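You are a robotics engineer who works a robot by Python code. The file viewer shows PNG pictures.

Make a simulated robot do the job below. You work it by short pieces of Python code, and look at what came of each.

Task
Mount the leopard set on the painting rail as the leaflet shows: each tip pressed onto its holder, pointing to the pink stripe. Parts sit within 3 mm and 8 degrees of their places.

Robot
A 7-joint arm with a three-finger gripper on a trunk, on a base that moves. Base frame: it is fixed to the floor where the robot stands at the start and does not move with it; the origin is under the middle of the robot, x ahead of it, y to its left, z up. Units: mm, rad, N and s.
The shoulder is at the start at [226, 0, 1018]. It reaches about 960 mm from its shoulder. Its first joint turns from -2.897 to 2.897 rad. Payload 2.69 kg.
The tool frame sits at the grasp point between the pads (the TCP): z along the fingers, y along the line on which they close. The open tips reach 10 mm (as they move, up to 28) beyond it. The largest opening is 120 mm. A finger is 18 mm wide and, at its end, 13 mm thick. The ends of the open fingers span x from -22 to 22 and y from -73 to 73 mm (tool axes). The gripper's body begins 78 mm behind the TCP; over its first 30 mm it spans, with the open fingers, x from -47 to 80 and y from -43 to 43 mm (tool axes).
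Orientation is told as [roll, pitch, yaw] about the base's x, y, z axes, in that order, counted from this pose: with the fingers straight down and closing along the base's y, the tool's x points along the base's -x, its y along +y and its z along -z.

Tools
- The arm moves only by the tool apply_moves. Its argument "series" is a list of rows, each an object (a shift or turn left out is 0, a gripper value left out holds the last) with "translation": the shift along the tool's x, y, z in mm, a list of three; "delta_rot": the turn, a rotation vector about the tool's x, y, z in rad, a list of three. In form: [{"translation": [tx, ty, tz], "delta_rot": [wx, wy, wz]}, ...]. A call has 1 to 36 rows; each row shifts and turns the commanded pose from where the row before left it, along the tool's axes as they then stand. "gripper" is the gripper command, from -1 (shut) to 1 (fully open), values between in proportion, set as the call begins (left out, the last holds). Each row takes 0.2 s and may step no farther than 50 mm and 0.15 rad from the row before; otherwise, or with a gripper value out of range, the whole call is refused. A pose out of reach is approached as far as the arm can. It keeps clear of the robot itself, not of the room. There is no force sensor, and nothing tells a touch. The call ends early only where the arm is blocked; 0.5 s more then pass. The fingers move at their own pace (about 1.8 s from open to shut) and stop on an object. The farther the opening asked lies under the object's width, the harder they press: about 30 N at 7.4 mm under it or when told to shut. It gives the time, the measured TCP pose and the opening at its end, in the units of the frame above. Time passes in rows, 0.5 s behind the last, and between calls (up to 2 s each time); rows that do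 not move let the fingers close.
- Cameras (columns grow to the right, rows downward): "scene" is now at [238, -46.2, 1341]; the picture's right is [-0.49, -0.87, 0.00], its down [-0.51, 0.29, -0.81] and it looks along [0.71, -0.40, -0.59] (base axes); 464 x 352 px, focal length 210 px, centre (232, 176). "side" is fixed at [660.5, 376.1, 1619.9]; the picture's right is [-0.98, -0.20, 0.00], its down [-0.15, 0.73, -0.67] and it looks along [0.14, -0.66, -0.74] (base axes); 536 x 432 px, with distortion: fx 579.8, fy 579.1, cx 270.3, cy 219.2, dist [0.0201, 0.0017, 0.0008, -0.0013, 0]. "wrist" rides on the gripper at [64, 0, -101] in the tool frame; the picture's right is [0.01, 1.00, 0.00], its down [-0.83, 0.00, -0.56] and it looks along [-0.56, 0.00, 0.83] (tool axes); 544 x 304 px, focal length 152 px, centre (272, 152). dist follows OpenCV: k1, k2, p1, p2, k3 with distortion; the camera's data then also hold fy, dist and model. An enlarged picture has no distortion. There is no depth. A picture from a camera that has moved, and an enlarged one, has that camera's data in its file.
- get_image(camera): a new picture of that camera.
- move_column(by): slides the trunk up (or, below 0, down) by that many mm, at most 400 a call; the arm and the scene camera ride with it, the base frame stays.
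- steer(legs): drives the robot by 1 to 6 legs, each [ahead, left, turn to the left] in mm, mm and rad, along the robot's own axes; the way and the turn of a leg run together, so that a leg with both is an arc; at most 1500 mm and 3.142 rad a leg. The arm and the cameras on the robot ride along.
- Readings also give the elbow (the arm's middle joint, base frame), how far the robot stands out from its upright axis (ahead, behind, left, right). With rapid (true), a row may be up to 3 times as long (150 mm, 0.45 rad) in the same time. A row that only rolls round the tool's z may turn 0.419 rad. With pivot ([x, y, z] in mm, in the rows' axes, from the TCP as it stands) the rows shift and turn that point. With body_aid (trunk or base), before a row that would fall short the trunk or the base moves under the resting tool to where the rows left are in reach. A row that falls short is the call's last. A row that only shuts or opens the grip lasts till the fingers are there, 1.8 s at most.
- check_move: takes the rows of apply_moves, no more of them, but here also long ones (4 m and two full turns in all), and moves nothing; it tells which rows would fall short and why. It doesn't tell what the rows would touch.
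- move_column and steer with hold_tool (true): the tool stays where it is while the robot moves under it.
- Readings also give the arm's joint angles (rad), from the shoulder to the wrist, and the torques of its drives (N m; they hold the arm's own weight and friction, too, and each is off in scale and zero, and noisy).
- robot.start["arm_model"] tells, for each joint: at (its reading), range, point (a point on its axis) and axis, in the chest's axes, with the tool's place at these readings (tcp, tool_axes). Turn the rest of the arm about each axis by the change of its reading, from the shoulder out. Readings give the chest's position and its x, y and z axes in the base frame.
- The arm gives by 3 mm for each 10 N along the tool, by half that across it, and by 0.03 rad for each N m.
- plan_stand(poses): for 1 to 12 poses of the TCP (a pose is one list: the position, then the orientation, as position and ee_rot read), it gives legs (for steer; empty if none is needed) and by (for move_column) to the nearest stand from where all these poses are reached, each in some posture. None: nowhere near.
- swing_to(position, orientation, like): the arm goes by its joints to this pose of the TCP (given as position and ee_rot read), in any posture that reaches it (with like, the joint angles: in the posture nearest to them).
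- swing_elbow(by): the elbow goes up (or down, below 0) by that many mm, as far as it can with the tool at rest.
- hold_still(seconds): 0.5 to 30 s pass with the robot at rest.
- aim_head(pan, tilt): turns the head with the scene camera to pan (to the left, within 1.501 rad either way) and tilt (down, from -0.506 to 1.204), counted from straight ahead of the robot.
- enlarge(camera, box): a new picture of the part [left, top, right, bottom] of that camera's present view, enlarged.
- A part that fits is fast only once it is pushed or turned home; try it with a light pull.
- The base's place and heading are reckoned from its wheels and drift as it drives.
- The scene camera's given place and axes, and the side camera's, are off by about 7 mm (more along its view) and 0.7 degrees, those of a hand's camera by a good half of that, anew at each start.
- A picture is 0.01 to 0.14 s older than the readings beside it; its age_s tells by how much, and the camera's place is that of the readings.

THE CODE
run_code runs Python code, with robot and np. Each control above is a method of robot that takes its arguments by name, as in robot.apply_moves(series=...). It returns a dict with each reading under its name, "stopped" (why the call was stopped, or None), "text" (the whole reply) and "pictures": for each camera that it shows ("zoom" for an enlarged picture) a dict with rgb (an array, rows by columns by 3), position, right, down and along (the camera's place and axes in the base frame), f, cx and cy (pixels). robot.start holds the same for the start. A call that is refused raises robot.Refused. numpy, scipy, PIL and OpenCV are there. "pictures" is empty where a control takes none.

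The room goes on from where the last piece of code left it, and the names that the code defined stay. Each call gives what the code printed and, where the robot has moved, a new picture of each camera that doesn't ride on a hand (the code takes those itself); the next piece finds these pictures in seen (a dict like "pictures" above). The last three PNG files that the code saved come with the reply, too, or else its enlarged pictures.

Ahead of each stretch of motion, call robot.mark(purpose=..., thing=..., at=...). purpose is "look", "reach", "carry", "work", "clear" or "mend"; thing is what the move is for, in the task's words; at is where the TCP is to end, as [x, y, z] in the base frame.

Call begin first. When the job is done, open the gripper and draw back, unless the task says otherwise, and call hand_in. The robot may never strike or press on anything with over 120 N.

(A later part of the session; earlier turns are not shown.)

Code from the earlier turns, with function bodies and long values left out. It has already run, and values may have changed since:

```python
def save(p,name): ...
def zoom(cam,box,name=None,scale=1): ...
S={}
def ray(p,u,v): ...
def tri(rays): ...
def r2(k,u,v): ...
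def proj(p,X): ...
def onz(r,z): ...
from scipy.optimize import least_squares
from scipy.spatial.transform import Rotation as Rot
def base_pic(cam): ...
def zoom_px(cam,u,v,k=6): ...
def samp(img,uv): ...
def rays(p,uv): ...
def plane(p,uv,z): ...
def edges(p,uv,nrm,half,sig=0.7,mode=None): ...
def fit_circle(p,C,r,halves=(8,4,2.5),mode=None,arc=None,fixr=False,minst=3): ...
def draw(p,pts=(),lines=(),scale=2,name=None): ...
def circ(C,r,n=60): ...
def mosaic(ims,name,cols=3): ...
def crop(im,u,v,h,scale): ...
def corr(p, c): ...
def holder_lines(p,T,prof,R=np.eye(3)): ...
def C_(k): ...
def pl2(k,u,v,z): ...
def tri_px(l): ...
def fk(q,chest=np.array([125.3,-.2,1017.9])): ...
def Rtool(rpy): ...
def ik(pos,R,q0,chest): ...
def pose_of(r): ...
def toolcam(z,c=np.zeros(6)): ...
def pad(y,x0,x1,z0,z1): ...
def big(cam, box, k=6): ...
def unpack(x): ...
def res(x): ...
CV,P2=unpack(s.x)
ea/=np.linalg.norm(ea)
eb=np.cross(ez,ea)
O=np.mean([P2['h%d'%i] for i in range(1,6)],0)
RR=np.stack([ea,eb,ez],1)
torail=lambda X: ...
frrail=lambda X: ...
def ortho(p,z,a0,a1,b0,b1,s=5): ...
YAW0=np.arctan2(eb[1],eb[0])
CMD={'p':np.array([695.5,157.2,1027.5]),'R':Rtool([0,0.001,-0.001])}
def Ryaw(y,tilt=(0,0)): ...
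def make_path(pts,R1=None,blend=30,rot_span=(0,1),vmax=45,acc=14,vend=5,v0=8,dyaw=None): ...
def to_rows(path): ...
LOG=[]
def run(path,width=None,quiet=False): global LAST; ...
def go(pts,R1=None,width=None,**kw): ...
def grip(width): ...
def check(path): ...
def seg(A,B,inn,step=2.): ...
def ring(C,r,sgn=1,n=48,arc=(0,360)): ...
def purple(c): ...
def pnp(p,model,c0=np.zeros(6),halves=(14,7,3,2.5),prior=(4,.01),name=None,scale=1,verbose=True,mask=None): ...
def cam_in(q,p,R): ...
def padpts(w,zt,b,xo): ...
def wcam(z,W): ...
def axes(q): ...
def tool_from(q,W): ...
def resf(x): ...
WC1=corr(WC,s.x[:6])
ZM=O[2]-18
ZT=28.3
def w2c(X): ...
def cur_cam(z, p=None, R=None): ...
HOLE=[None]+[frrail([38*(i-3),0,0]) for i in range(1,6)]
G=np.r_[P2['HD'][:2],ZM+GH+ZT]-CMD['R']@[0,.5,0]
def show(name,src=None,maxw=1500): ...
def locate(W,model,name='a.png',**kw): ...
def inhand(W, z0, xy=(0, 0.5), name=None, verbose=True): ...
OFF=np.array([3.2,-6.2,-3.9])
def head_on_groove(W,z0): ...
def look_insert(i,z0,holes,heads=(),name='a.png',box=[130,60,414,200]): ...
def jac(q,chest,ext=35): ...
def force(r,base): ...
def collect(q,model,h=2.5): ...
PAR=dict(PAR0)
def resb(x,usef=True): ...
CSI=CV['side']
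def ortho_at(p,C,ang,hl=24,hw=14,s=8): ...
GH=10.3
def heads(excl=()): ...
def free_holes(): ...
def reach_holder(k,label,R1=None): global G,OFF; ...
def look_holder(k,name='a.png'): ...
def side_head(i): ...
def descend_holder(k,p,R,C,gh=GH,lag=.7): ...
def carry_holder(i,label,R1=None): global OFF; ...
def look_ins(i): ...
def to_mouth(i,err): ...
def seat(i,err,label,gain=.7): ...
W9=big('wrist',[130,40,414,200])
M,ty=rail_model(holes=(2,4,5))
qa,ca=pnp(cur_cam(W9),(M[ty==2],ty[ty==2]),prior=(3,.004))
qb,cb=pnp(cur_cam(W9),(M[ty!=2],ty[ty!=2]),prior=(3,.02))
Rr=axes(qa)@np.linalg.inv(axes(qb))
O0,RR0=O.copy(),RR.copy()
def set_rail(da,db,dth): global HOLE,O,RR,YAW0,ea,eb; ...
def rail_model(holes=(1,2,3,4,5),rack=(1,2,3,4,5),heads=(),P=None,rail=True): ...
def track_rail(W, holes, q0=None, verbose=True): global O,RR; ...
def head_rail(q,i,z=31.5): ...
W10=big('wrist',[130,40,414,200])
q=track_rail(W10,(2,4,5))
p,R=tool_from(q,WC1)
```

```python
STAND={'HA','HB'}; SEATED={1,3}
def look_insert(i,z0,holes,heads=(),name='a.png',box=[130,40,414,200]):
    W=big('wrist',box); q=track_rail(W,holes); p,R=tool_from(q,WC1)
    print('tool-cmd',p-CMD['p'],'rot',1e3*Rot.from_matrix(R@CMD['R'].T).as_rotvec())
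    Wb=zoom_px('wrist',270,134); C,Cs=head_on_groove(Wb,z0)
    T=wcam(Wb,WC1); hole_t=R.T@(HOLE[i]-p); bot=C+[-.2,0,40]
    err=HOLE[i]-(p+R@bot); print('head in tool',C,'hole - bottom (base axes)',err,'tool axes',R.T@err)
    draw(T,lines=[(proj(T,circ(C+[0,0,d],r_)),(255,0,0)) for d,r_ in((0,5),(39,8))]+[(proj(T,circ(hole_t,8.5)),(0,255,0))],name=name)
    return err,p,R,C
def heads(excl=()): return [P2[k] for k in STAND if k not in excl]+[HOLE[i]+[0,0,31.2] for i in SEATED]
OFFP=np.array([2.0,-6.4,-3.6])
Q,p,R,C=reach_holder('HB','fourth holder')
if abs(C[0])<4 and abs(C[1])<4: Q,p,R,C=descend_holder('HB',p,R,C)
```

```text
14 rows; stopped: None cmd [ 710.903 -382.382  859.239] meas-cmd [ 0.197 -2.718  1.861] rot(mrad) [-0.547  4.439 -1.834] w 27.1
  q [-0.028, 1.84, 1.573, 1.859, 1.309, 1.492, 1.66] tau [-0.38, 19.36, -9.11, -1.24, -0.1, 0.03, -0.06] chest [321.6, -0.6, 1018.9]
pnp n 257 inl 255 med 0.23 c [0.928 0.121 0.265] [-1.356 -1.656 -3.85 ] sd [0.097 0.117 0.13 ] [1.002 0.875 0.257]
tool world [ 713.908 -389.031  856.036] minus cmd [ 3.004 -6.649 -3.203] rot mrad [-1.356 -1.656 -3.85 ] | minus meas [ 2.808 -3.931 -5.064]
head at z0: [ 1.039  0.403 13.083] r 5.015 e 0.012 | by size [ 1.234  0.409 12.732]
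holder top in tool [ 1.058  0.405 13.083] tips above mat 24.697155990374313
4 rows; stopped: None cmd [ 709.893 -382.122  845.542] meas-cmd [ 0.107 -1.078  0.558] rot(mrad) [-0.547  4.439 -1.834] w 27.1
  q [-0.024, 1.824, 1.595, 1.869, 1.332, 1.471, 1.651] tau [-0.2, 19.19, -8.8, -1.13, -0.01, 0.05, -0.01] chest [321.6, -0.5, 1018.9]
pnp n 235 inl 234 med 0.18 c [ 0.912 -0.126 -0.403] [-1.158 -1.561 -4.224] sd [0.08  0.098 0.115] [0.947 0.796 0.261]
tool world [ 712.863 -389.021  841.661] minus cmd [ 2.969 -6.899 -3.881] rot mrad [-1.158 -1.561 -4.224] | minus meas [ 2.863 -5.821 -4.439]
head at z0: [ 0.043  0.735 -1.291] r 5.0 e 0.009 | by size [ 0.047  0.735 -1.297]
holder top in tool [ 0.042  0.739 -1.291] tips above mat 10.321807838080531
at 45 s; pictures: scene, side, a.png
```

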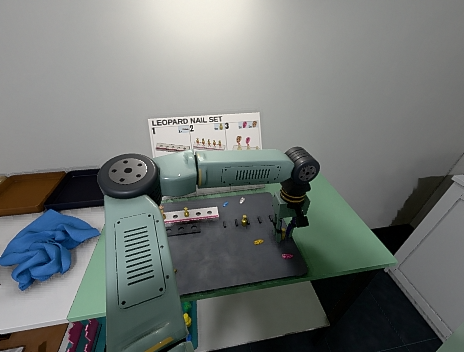

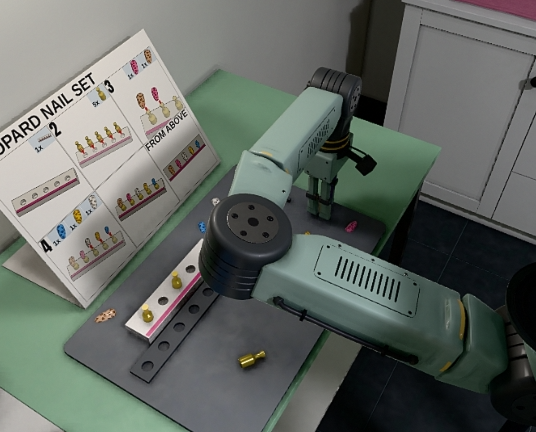

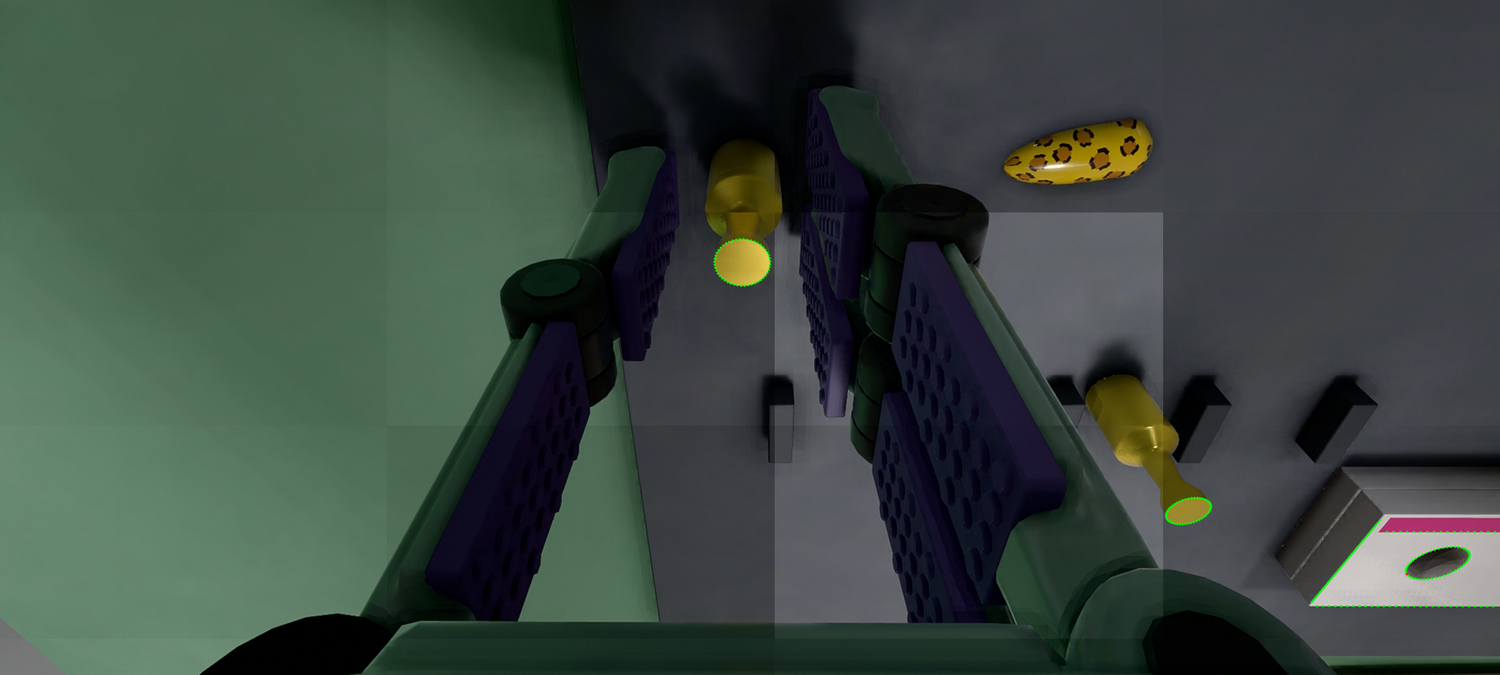

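```python
QHB=Q
OFFH=np.array([2.6,-7.3,-2.6])
def carry_holder(i,label,R1=None,lift=40,top=24):
    global OFF
    r=run([(CMD['p'],CMD['R'])]*2,width=11.5)
    Wb=zoom_px('wrist',270,134); C,Cs=head_on_groove(Wb,-2); print('in hand',C,Cs)
    assert 13<r['gripper_width']<16.5 and abs(C[2]+1.7)<2
    OFF=OFFH.copy(); R1=CMD['R'] if R1 is None else R1
    tgt=w2c(HOLE[i]+[0,0,3.6]-R1@(C+[-.2,0,40]))
    d=tgt-CMD['p']; d[2]=0; d/=np.linalg.norm(d)
    path=make_path([CMD['p']+d*8+[0,0,lift],np.r_[tgt[:2],tgt[2]+top],tgt],R1,blend=[.8*lift,top-3],vmax=40,acc=8,v0=3,vend=3,rot_span=(.1,.8))
    c=check(path); assert c=='every row is in reach',c
    robot.mark(purpose='carry',thing=label,at=[float(v) for v in tgt-[0,0,12]])
    run(path); return look_ins(i)
err,p,R,C=carry_holder(4,'holder to the fourth hole of the rail',lift=58,top=34)
```

```text
2 rows; stopped: None cmd [ 709.893 -382.122  845.542] meas-cmd [ 0.107 -1.078  0.458] rot(mrad) [-0.547  4.439 -1.834] w 14.8
  q [-0.024, 1.824, 1.595, 1.869, 1.332, 1.471, 1.651] tau [-0.21, 19.4, -8.77, -1.25, -0.04, 0.08, 0.0] chest [321.6, -0.5, 1018.9]
in hand [ 0.     0.424 -1.202] [ 0.087  0.426 -1.337]
14 rows; stopped: None cmd [ 912.763 -185.074  866.037] meas-cmd [-0.563 -1.926 -0.437] rot(mrad) [-0.547  4.439 -1.834] w 14.8
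  q [-0.496, 1.765, 1.534, 1.682, 1.37, 1.587, 2.29] tau [-0.48, 21.45, -9.29, -0.8, 0.01, 0.01, -0.04] chest [321.6, -0.5, 1018.9]
rail moved by [ 0.021 -0.028] -0.12 mrad; total [-0.024  0.564  0.   ] rack pts 120
tool-cmd [ 3.216 -7.739 -3.637] rot [-0.939 -2.875 -5.768]
head in tool [ 0.     0.439 -1.239] hole - bottom (base axes) [-0.772  0.454 -2.601] tool axes [0.888 0.166 2.598]
at 50 s; pictures: scene, side, a.png
```

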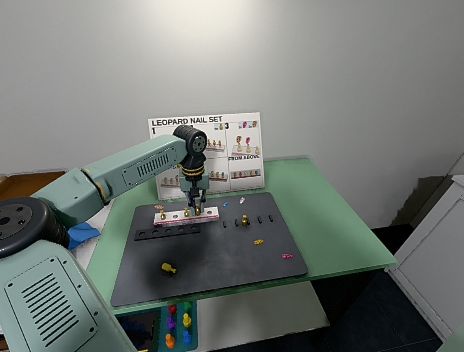

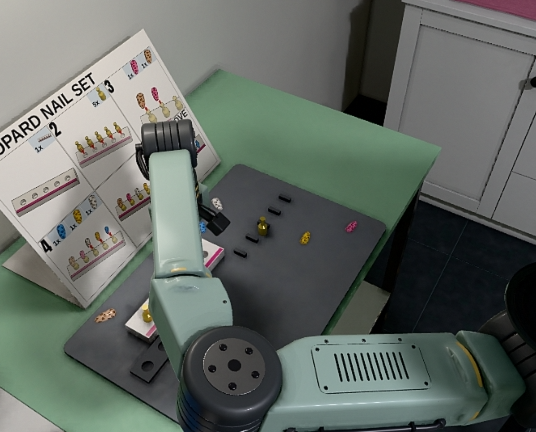

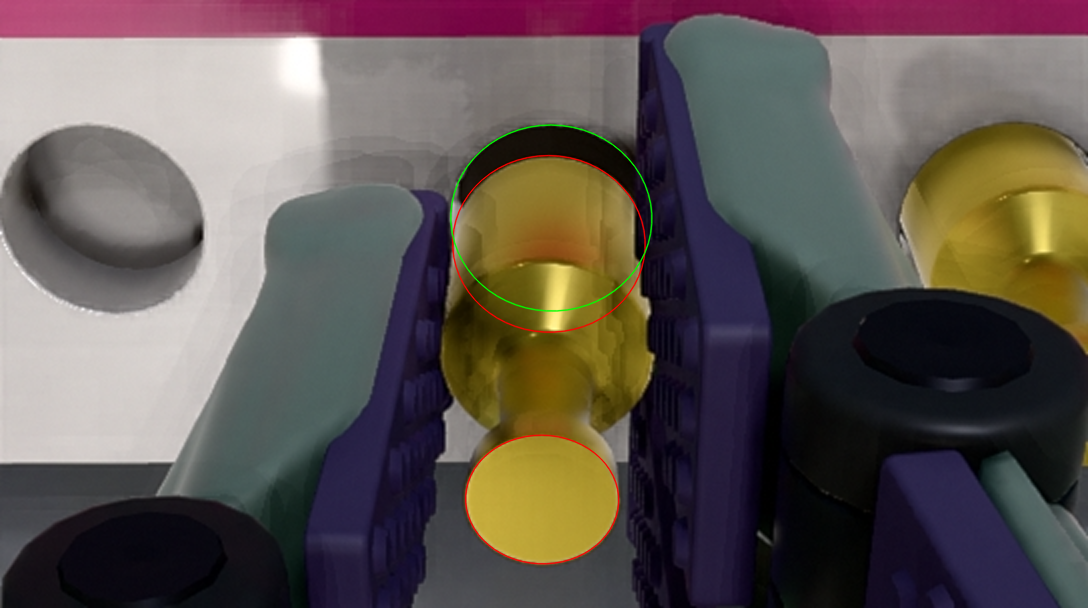

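```python
def seat(i,err,label,gain=.8,pull=1.0):
    c0=CMD['p']+[gain*err[0],gain*err[1],0]; gap=-err[2]
    run([(c0+[0,0,-d],CMD['R']) for d in(gap*.35,gap*.8,gap+1,gap+3)])
    err,p,R,C=look_ins(i)
    if not(err[2]>2 and C[2]>-3.2): print('NOT IN'); return err,p,R,C
    robot.mark(purpose='work',thing=label,at=[float(v) for v in CMD['p']-[0,0,8.5-err[2]]])
    c0=CMD['p']+[.5*err[0],.5*err[1],0]; n=8.5-err[2]; zn=c0[2]-n
    r=run([(c0+[0,0,-d],CMD['R']) for d in(.4*n,.85*n,n+2,n+3.3,n+4)])
    err,p,R,C=look_ins(i); z_seat=p[2]
    if err[2]<8.1: print('NOT HOME'); return err,p,R,C
    r=run([(np.r_[c0[:2],zn+d],CMD['R']) for d in(-1.5,.2,pull)])
    err,p,R,C=look_ins(i); print('rise under pull',p[2]-z_seat,'depth',err[2])
    return err,p,R,C
err,p,R,C=seat(4,err,'press the holder home and try it with a light pull')
```

```text
4 rows; stopped: None cmd [ 912.145 -184.71   860.436] meas-cmd [-0.445 -0.79  -0.436] rot(mrad) [-1.763  6.992 -1.826] w 14.8
  q [-0.499, 1.758, 1.541, 1.688, 1.377, 1.578, 2.288] tau [-0.01, 22.32, -8.84, -1.37, 0.11, 0.3, -0.04] chest [321.7, -0.6, 1018.9]
rail moved by [-0.028  0.011] 0.11 mrad; total [-0.052  0.575  0.   ] rack pts 104
tool-cmd [ 3.639 -7.219 -4.176] rot [-2.54  -1.298 -5.352]
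head in tool [ 0.     0.434 -1.249] hole - bottom (base axes) [-0.49  -0.341  3.53 ] tool axes [ 0.338 -0.493 -3.529]
5 rows; stopped: None cmd [ 911.9   -184.881  851.466] meas-cmd [ 1.4   -1.219  3.534] rot(mrad) [-3.101  3.223 -1.834] w 14.8
  q [-0.499, 1.751, 1.55, 1.691, 1.386, 1.569, 2.286] tau [-0.28, 20.1, -7.61, -0.43, 0.03, -0.02, 0.02] chest [321.3, -0.4, 1019.1]
rail moved by [0.023 0.007] -0.04 mrad; total [-0.029  0.582  0.   ] rack pts 101
tool-cmd [ 3.831 -7.089 -0.402] rot [-2.438 -3.375 -5.016]
head in tool [ 0.     0.45  -1.248] hole - bottom (base axes) [-0.525 -0.344  8.726] tool axes [ 0.343 -0.511 -8.727]
3 rows; stopped: None cmd [ 911.9   -184.881  856.466] meas-cmd [ 0.3   -1.419 -0.366] rot(mrad) [-0.547  4.439 -1.834] w 14.8
  q [-0.499, 1.752, 1.548, 1.691, 1.384, 1.573, 2.286] tau [-0.15, 22.12, -9.28, -1.08, -0.07, 0.18, 0.01] chest [321.6, -0.6, 1018.8]
rail moved by [-0.009  0.004] 0.11 mrad; total [-0.039  0.586  0.   ] rack pts 106
tool-cmd [ 3.879 -7.135 -4.699] rot [-1.6   -1.985 -5.157]
head in tool [ 0.     0.452 -1.249] hole - bottom (base axes) [-0.509 -0.326  8.023] tool axes [ 0.349 -0.486 -8.024]
rise under pull 0.7025475648883912 depth 8.02343707579712
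at 53 s; pictures: scene, side, a.png
```

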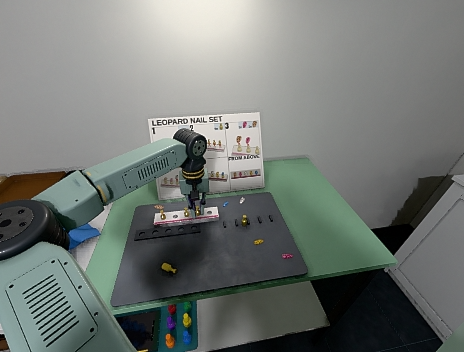

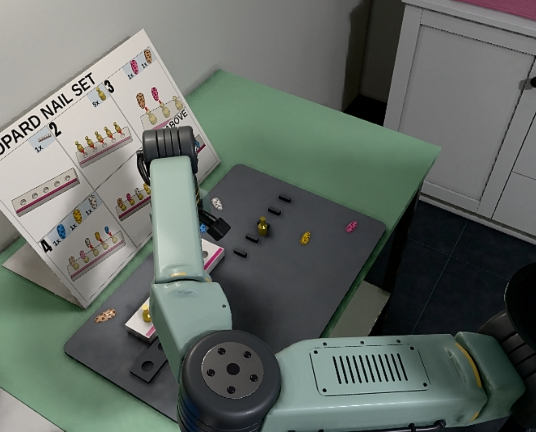

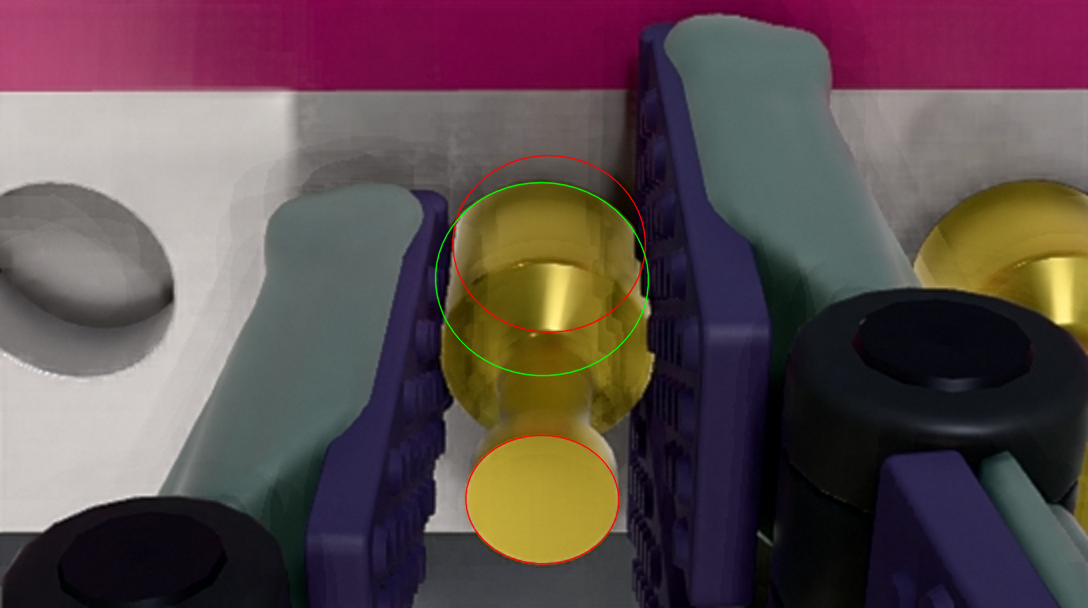

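```python
def release_holder(i):
    robot.mark(purpose='clear',thing='holder in the rail',at=[float(v) for v in CMD['p']+[0,0,45]])
    r=run([(CMD['p']+[0,0,-.8],CMD['R'])]*2,width=27); SEATED.add(i)
    W=big('wrist',[130,40,414,200]); q=track_rail(W,free_holes()); p,R=tool_from(q,WC1)
    print('tool-cmd',p-CMD['p'])
    for j in sorted(SEATED):
        try: print(j,head_rail(q,j,31.2))
        except Exception as e: print(j,'not seen')
    draw(q,scale=1,name='b.png'); show('b.png'); return q
q=release_holder(4); STAND={'HA'}
sa=corr(S['si_a'],CSI)
for top,bot in(((658,586),(659,620)),((786,642),(787,674)),((520,752),(521,786))):
    B=plane(sa,np.array(bot)/2,ZM); o,d=sa['position'],rays(sa,np.array(top)/2); t=((B-o)[:2]@d[:2])/(d[:2]@d[:2]); print(torail(B),'height',(o+t*d)[2]-ZM)
```

```text
2 rows; stopped: None cmd [ 911.9   -184.881  855.666] meas-cmd [ 2.5   -2.719 -1.866] rot(mrad) [-0.547  4.439 -1.834] w 27.3
  q [-0.494, 1.751, 1.55, 1.686, 1.386, 1.571, 2.288] tau [-0.42, 21.64, -9.0, -0.6, -0.04, 0.07, 0.0] chest [321.6, -0.5, 1018.9]
rail moved by [-0.007  0.004] 0.01 mrad; total [-0.046  0.59   0.   ] rack pts 109
tool-cmd [ 5.024 -8.006 -4.595]
1 (array([-0.624, -0.439, 31.2  ]), np.float64(5.544), 0.091)
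3 (array([ 0.224,  1.129, 31.2  ]), np.float64(5.442), 0.124)
4 (array([-0.293,  0.282, 31.2  ]), np.float64(4.993), 0.028)
[157.16  -35.356 -18.   ] height 8.308381637793445
[158.128 -58.754 -18.   ] height 7.847947630248086
[117.546 -35.182 -18.   ] height 8.345273839029232
at 54 s; pictures: scene, side, b.png
```

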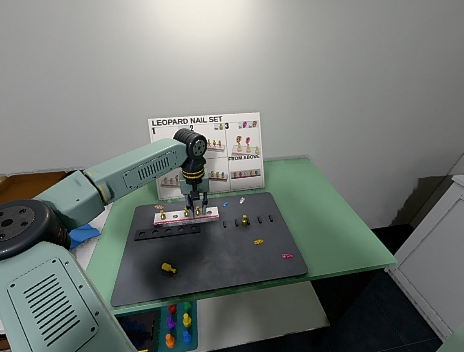

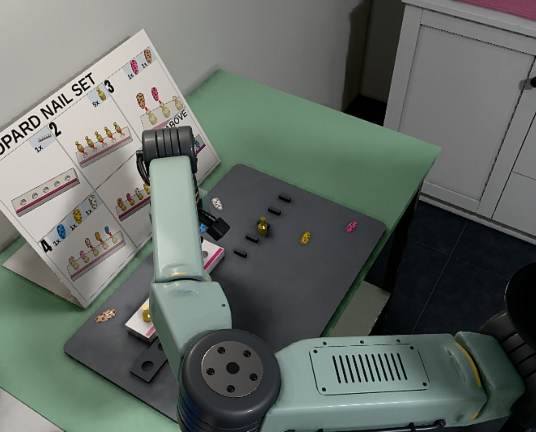

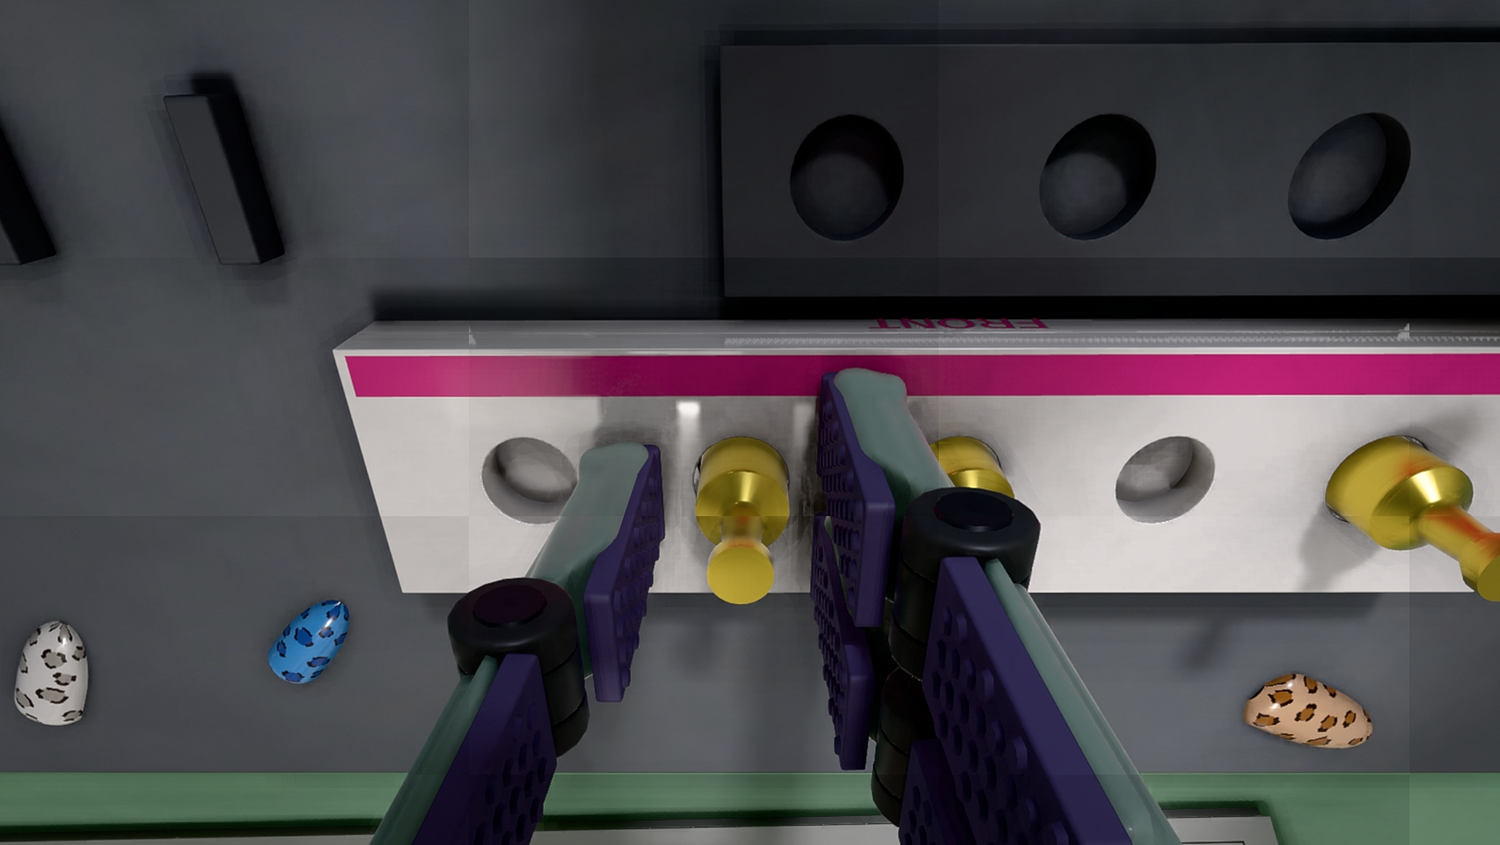

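```python
OFFP=np.array([3.0,-7.2,-3.6])
def reach_holder(k,label,R1=None,zc=(922,918)):
    global G,OFF
    OFF=OFFP.copy(); R1=CMD['R'] if R1 is None else R1
    G=np.r_[P2[k][:2],ZM+GH+ZT]-R1@[0,.5,0]; tgt=w2c(G)+[0,0,14]
    path=make_path([np.r_[CMD['p'][:2],zc[0]],np.r_[tgt[:2],zc[1]],tgt],R1,blend=[32,34],vmax=45,acc=12,v0=7,vend=4,rot_span=(.15,.8))
    c=check(path); assert c=='every row is in reach',c
    robot.mark(purpose='reach',thing=label,at=[float(v) for v in w2c(G)])
    run(path); return look_holder(k)
Q,p,R,C=reach_holder('HA','holder between the ribs')
if abs(C[0])<4 and abs(C[1])<4: Q,p,R,C=descend_holder('HA',p,R,C,gh=10.6,lag=.7)
```

```text
10 rows; stopped: None cmd [ 811.574 -305.591  859.239] meas-cmd [-0.474 -1.209  0.861] rot(mrad) [-0.547  4.439 -1.834] w 27.3
  q [-0.255, 1.794, 1.552, 1.801, 1.344, 1.538, 1.936] tau [-0.31, 19.68, -8.92, -0.85, 0.02, 0.03, 0.0] chest [321.6, -0.6, 1018.9]
pnp n 313 inl 304 med 0.12 c [-0.257  0.315 -0.534] [ 0.871 -3.951 -2.175] sd [0.053 0.18  0.225] [0.832 0.831 0.71 ]
tool world [ 814.666 -312.52   855.323] minus cmd [ 3.093 -6.928 -3.916] rot mrad [ 0.871 -3.951 -2.175] | minus meas [ 3.566 -5.72  -4.777]
head at z0: [ 0.025  0.201 12.373] r 4.987 e 0.01 | by size [-0.145  0.195 12.671]
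holder top in tool [ 0.04   0.186 12.373] tips above mat 23.984313818860755
4 rows; stopped: None cmd [ 811.45  -305.865  846.555] meas-cmd [ 0.65  -1.435  0.245] rot(mrad) [-0.547  4.439 -1.834] w 27.3
  q [-0.253, 1.778, 1.573, 1.806, 1.365, 1.52, 1.932] tau [-0.11, 19.99, -8.77, -1.18, 0.01, -0.01, 0.04] chest [321.6, -0.5, 1018.9]
pnp n 292 inl 284 med 0.1 c [ 0.526  0.685 -0.938] [-0.173 -3.702 -3.031] sd [0.053 0.167 0.202] [0.815 0.748 0.71 ]
tool world [ 815.28  -312.581  842.245] minus cmd [ 3.83  -6.716 -4.31 ] rot mrad [-0.173 -3.702 -3.031] | minus meas [ 3.18  -5.281 -4.555]
head at z0: [ 0.599  0.081 -0.708] r 4.988 e 0.012 | by size [ 0.438  0.076 -0.456]
holder top in tool [ 0.593  0.065 -0.708] tips above mat 10.905713213355511
at 57 s; pictures: scene, side, a.png
```

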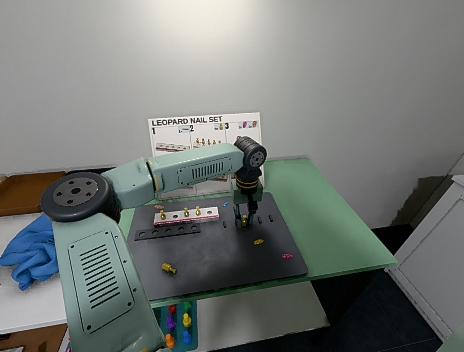

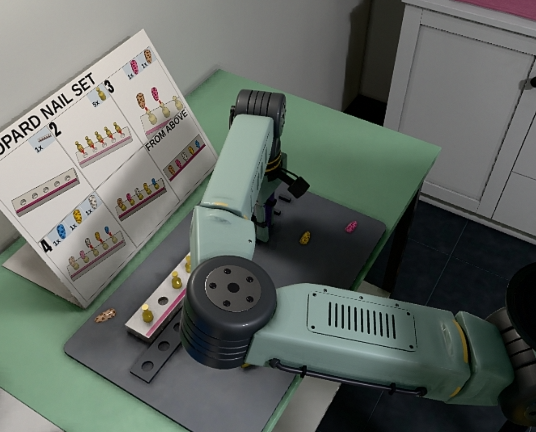

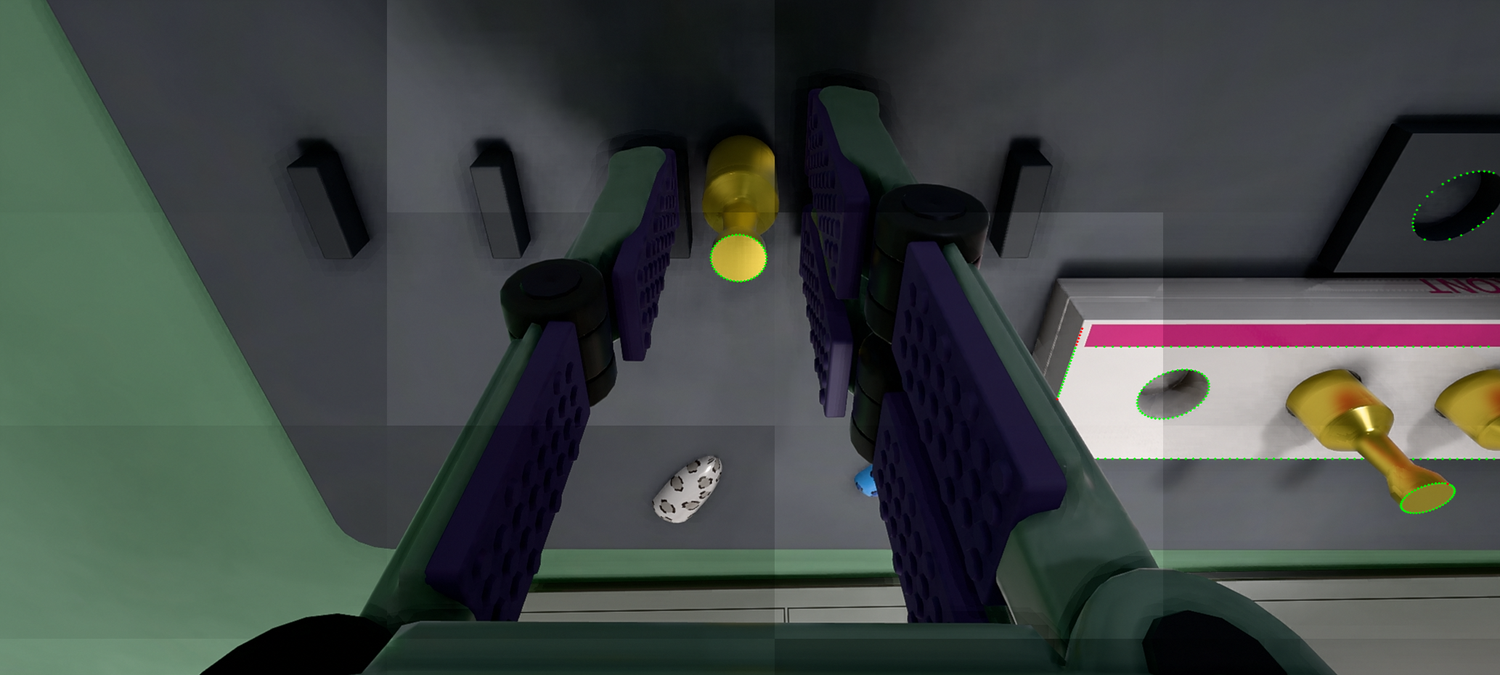

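```python
OFFH=np.array([3.3,-7.4,-3.4])
err,p,R,C=carry_holder(5,'holder to the fifth hole of the rail',lift=42,top=20)
```

```text
2 rows; stopped: None cmd [ 811.45  -305.865  846.555] meas-cmd [ 0.75  -1.435  0.145] rot(mrad) [-0.547  4.439 -1.834] w 14.9
  q [-0.253, 1.778, 1.573, 1.806, 1.365, 1.52, 1.932] tau [-0.19, 20.18, -9.12, -1.1, -0.03, 0.09, -0.01] chest [321.6, -0.5, 1018.9]
in hand [0.    0.459 0.099] [ 0.473  0.472 -0.643]
10 rows; stopped: None cmd [ 899.403 -220.84   868.138] meas-cmd [ 0.697 -2.56  -1.938] rot(mrad) [-0.547  4.439 -1.834] w 14.9
  q [-0.422, 1.785, 1.55, 1.676, 1.351, 1.571, 2.225] tau [-0.07, 21.57, -9.11, -0.79, 0.02, -0.02, -0.05] chest [321.6, -0.6, 1018.6]
rail moved by [ 0.059 -0.013] -0.52 mrad; total [0.013 0.577 0.   ] rack pts 92
tool-cmd [ 3.057 -7.116 -4.206] rot [-1.48  -1.187 -5.501]
head in tool [0.    0.466 0.073] hole - bottom (base axes) [ 0.123 -0.268 -2.82 ] tool axes [-0.201 -0.207  2.82 ]
at 61 s; pictures: scene, side, a.png
```

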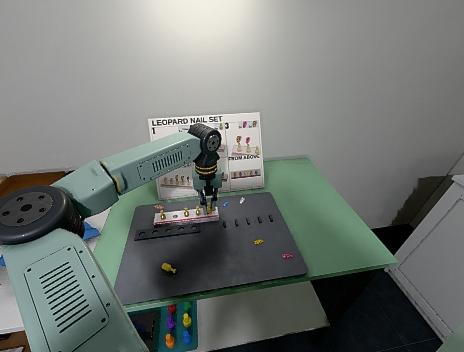

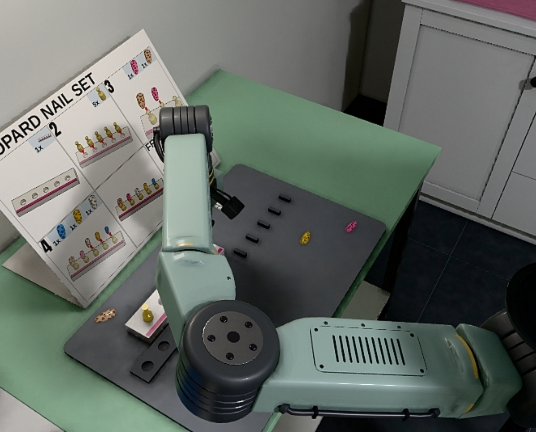

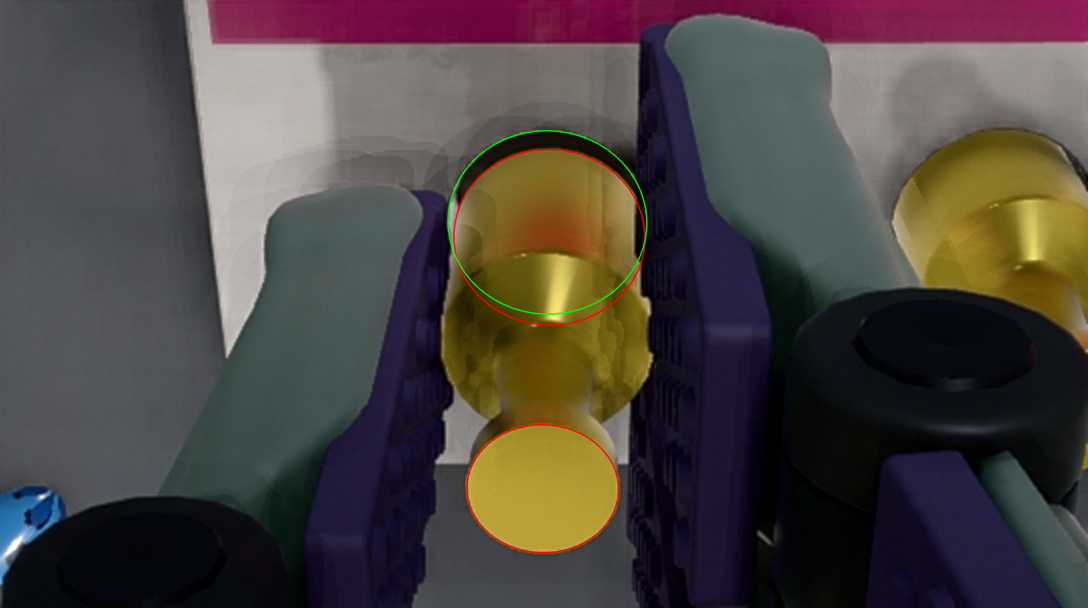

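```python
e=err+R@np.array([-.35,0,0])+[0,0,-.6]
err,p,R,C=seat(5,e,'press the holder home and try it with a light pull',gain=.6,pull=.5)
```

```text
4 rows; stopped: None cmd [ 899.674 -221.071  861.718] meas-cmd [-0.474 -1.729 -1.318] rot(mrad) [-0.547  4.439 -1.834] w 14.9
  q [-0.422, 1.777, 1.559, 1.681, 1.361, 1.562, 2.222] tau [-0.29, 21.38, -9.12, -0.9, -0.16, 0.27, 0.01] chest [321.7, -0.6, 1018.6]
rail moved by [-0.002 -0.001] -0.16 mrad; total [0.011 0.576 0.   ] rack pts 77
tool-cmd [ 2.796 -7.083 -4.597] rot [-0.882 -2.523 -5.816]
head in tool [0.    0.471 0.069] hole - bottom (base axes) [ 0.046 -0.09   3.986] tool axes [-0.084 -0.069 -3.986]
5 rows; stopped: None cmd [ 899.697 -221.116  853.205] meas-cmd [ 1.403 -1.884  2.395] rot(mrad) [-1.216  2.554 -1.836] w 14.9
  q [-0.422, 1.77, 1.566, 1.682, 1.37, 1.553, 2.222] tau [-0.1, 18.9, -7.23, -0.59, 0.04, 0.08, 0.0] chest [321.4, -0.5, 1018.7]
rail moved by [-0.017  0.001] 0.28 mrad; total [-0.006  0.578  0.   ] rack pts 75
tool-cmd [ 3.483 -6.78  -1.507] rot [-1.51  -4.01  -5.332]
head in tool [0.    0.487 0.039] hole - bottom (base axes) [-0.703 -0.33   9.379] tool axes [ 0.509 -0.549 -9.381]
3 rows; stopped: None cmd [ 899.697 -221.116  857.705] meas-cmd [-0.697 -1.784 -1.005] rot(mrad) [-0.547  4.439 -1.834] w 14.9
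  q [-0.419, 1.773, 1.564, 1.679, 1.365, 1.557, 2.22] tau [0.14, 21.93, -9.14, -1.09, -0.11, 0.06, -0.02] chest [321.6, -0.5, 1018.6]
rail moved by [-0.002 -0.002] -0.44 mrad; total [-0.008  0.575  0.   ] rack pts 74
tool-cmd [ 2.861 -7.771 -4.066] rot [-0.319 -2.205 -5.357]
head in tool [0.    0.484 0.038] hole - bottom (base axes) [-0.04   0.63   7.437] tool axes [ 0.235  0.582 -7.438]
rise under pull 1.9415024697706258 depth 7.437488062613056
at 64 s; pictures: scene, side, a.png
```

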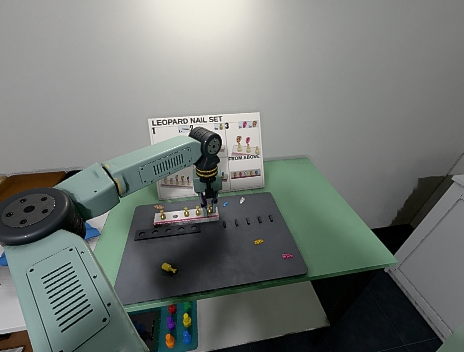

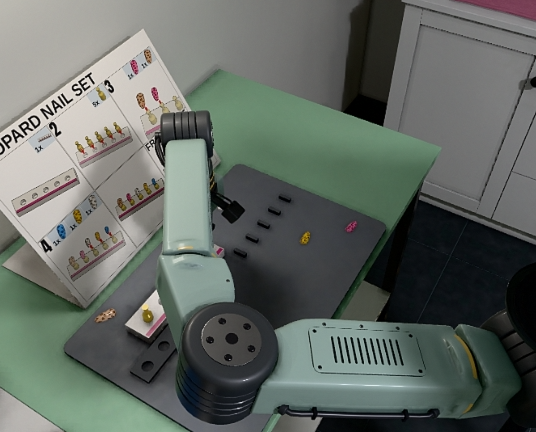

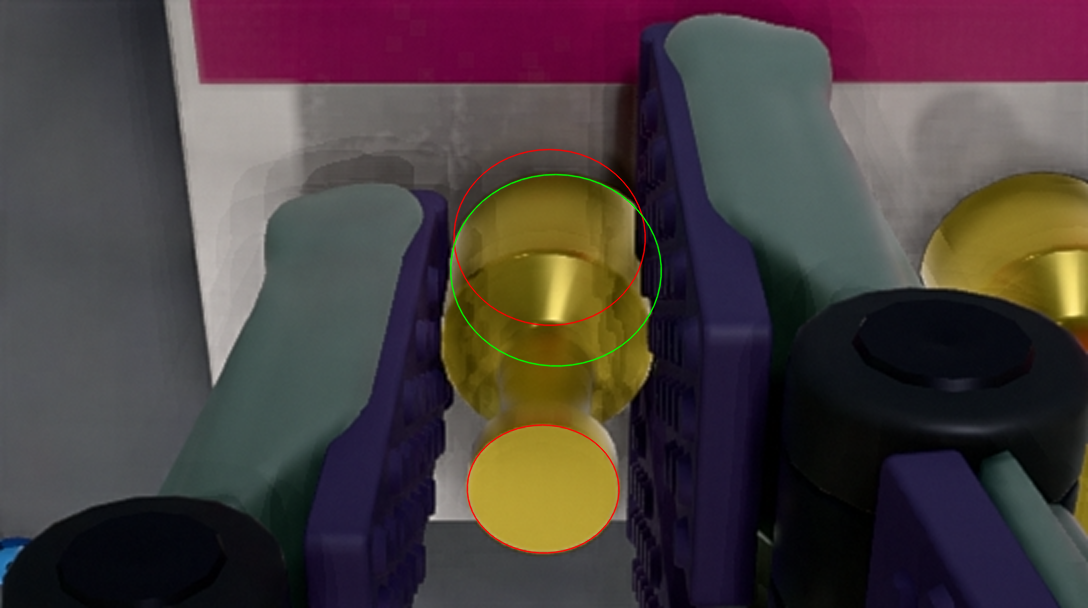

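```python
robot.mark(purpose='work',thing='lift the holder clear and press it home again',at=[float(v) for v in CMD['p']-[0,0,2]])
c0=CMD['p'].copy()
r=run([(c0+[0,0,d],CMD['R']) for d in(2.5,6.5,10,12,12,10.5,9,8.3)])
err,p,R,C=look_ins(5)
```

```text
8 rows; stopped: None cmd [ 899.697 -221.116  866.005] meas-cmd [-0.697 -2.984 -0.805] rot(mrad) [-0.547  4.439 -1.834] w 14.9
  q [-0.417, 1.784, 1.552, 1.674, 1.353, 1.569, 2.222] tau [-0.15, 21.31, -9.11, -0.99, 0.01, 0.0, -0.03] chest [321.6, -0.6, 1018.6]
rail moved by [ 0.01  -0.003] 0.28 mrad; total [0.002 0.573 0.   ] rack pts 86
tool-cmd [ 2.581 -8.635 -3.764] rot [-1.061 -2.19  -5.696]
head in tool [0.    0.478 0.028] hole - bottom (base axes) [ 0.257  1.514 -1.175] tool axes [0.274 1.512 1.173]
at 65 s; pictures: scene, side, a.png
```

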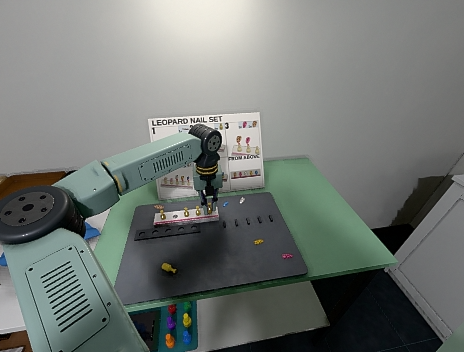

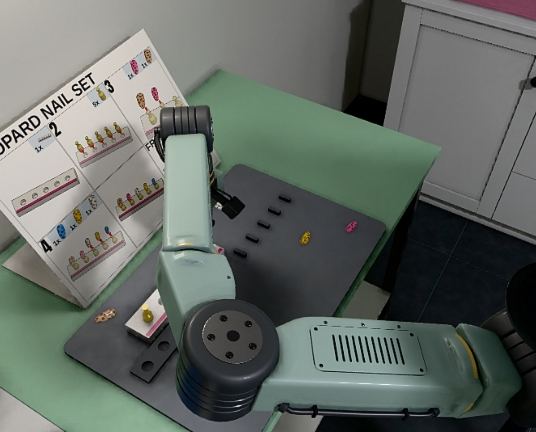

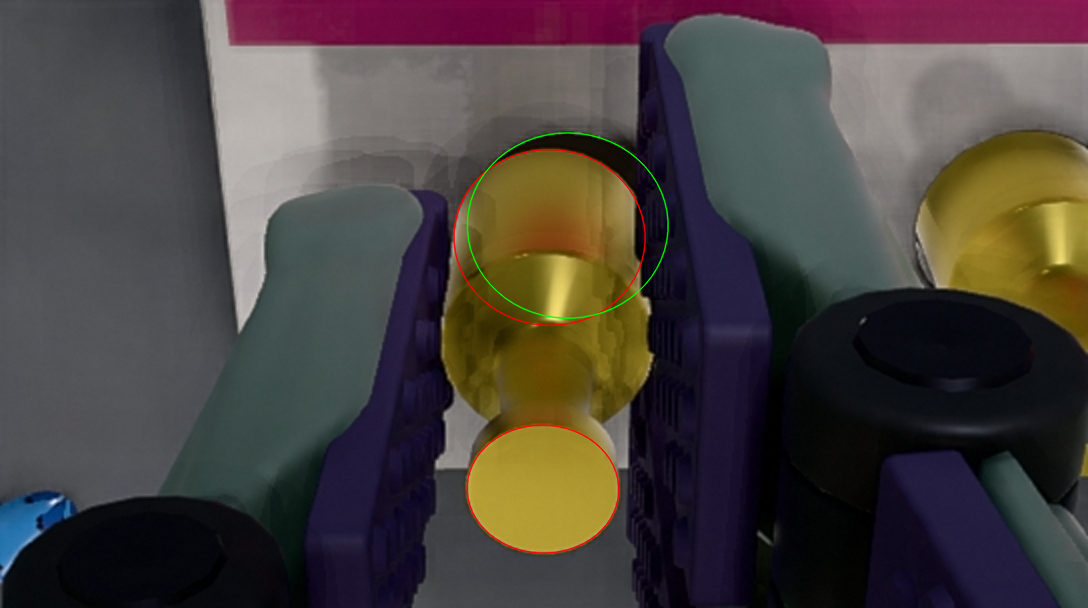

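```python
c0=CMD['p']+[.3,.9,0]
run([(c0+[0,0,-d],CMD['R']) for d in(.2,1.5,3,4.5)])
err,p,R,C=look_ins(5)
if err[2]>2.5:
    c0=CMD['p']+[.3*err[0],.3*err[1],0]; n=9.3-err[2]; zn=c0[2]-n
    r=run([(c0+[0,0,-d],CMD['R']) for d in(.4*n,.85*n,n+2,n+4,n+5.5,n+6.2,n+6.2)])
    err,p,R,C=look_ins(5); print(zn)
```

```text
4 rows; stopped: None cmd [ 899.997 -220.216  861.505] meas-cmd [ 0.203 -1.484 -0.405] rot(mrad) [-3.099  3.224 -2.834] w 14.9
  q [-0.424, 1.777, 1.555, 1.679, 1.36, 1.562, 2.225] tau [-0.99, 21.24, -8.3, -1.41, 0.11, 0.73, 0.05] chest [321.5, -0.7, 1018.6]
rail moved by [ 0.024 -0.008] -0.54 mrad; total [0.026 0.564 0.   ] rack pts 80
tool-cmd [ 2.837 -7.487 -3.337] rot [-3.604 -2.658 -6.648]
head in tool [0.    0.466 0.021] hole - bottom (base axes) [-0.368 -0.427  2.892] tool axes [ 0.19  -0.533 -2.891]
7 rows; stopped: None cmd [ 899.886 -220.344  848.896] meas-cmd [ 0.514 -2.256  4.904] rot(mrad) [-1.216  2.554 -1.836] w 14.9
  q [-0.421, 1.768, 1.567, 1.681, 1.372, 1.553, 2.222] tau [-0.1, 16.43, -4.96, -1.05, 0.45, -0.4, 0.0] chest [320.3, -1.2, 1018.4]
rail moved by [-0.059  0.022] 0.41 mrad; total [-0.033  0.586  0.   ] rack pts 71
tool-cmd [ 2.879 -7.395  2.134] rot [-1.633 -5.161 -5.05 ]
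head in tool [ 0.     0.553 -1.13 ] hole - bottom (base axes) [-0.354 -0.517  8.877] tool axes [ 0.11  -0.605 -8.878]
855.0964935479113
at 68 s; pictures: scene, side, a.png
```

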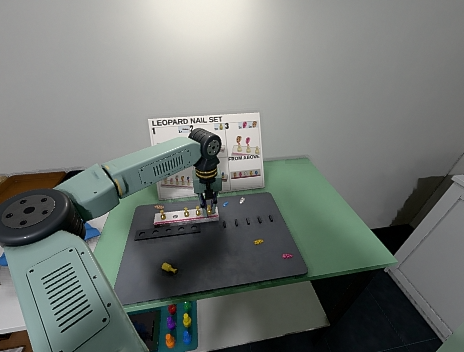

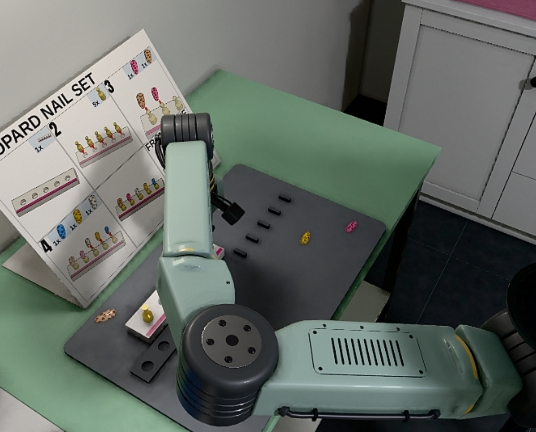

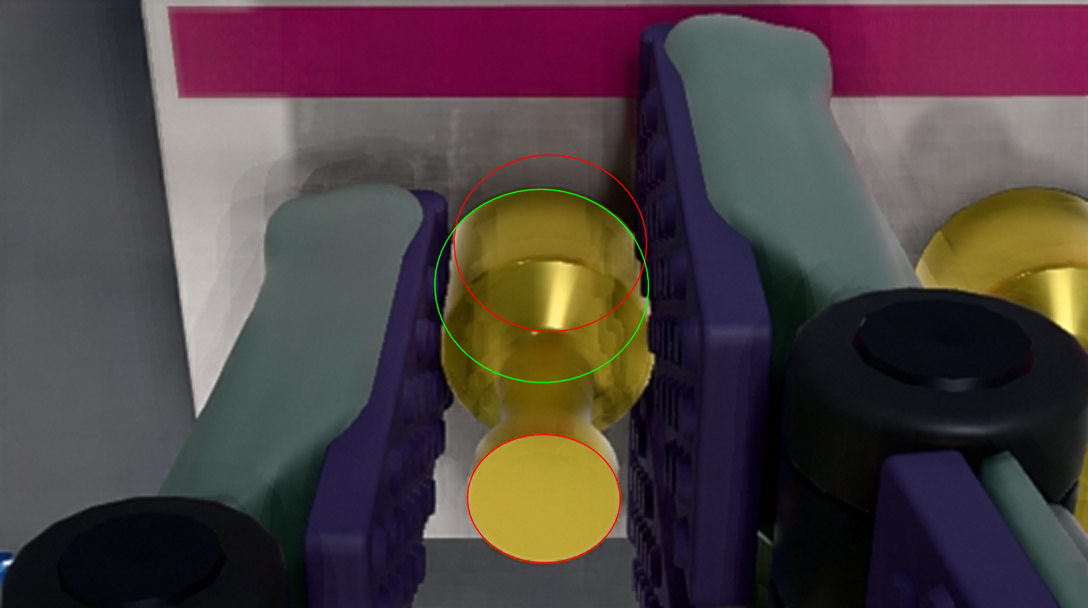

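```python
c0=CMD['p'].copy()
r=run([(np.r_[c0[:2],z],CMD['R']) for z in(851.5,853.3,853.8)])
err,p,R,C=look_ins(5)
W=big('wrist',[130,40,414,200]); q=track_rail(W,(2,)); print('held',head_rail(q,5,31.2))
robot.mark(purpose='clear',thing='holder in the rail',at=[float(v) for v in CMD['p']+[0,0,45]])
r=run([(CMD['p'],CMD['R'])],width=27); SEATED.add(5); STAND=set()
W=big('wrist',[130,40,414,200]); q=track_rail(W,(2,)); p,R=tool_from(q,WC1); print('free',head_rail(q,5,31.2),p-CMD['p'])
draw(q,scale=1,name='b.png'); show('b.png')
```

```text
3 rows; stopped: None cmd [ 899.886 -220.344  853.8  ] meas-cmd [ 0.814 -2.456  0.   ] rot(mrad) [ 1.338  3.77  -1.838] w 14.9
  q [-0.421, 1.768, 1.567, 1.679, 1.37, 1.555, 2.222] tau [-0.3, 20.61, -8.4, -0.25, -0.2, 0.05, -0.03] chest [321.3, -1.0, 1017.4]
rail moved by [-0.008  0.009] -0.15 mrad; total [-0.041  0.595  0.   ] rack pts 74
tool-cmd [ 3.273 -7.574 -2.9  ] rot [ 0.599 -1.16  -4.941]
head in tool [ 0.     0.551 -1.55 ] hole - bottom (base axes) [-0.59  -0.414  8.588] tool axes [ 0.407 -0.581 -8.589]
rail moved by [-0.001  0.002] -0.12 mrad; total [-0.042  0.597  0.   ] rack pts 73
held (array([-0.535,  0.305, 31.2  ]), np.float64(4.985), 0.016)
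1 rows; stopped: None cmd [ 899.886 -220.344  853.8  ] meas-cmd [ 0.814 -2.656 -0.2  ] rot(mrad) [ 0.669  1.885 -1.838] w 27.0
  q [-0.419, 1.77, 1.567, 1.681, 1.372, 1.553, 2.22] tau [0.27, 20.6, -8.42, -1.07, 0.03, -0.29, -0.04] chest [321.3, -1.0, 1017.6]
rail moved by [ 0.068 -0.012] 0.55 mrad; total [0.026 0.585 0.   ] rack pts 74
free (array([-0.566, -0.291, 31.2  ]), np.float64(5.004), 0.03) [ 3.182 -7.744 -2.86 ]
at 70 s; pictures: scene, side, a.png, b.png
```

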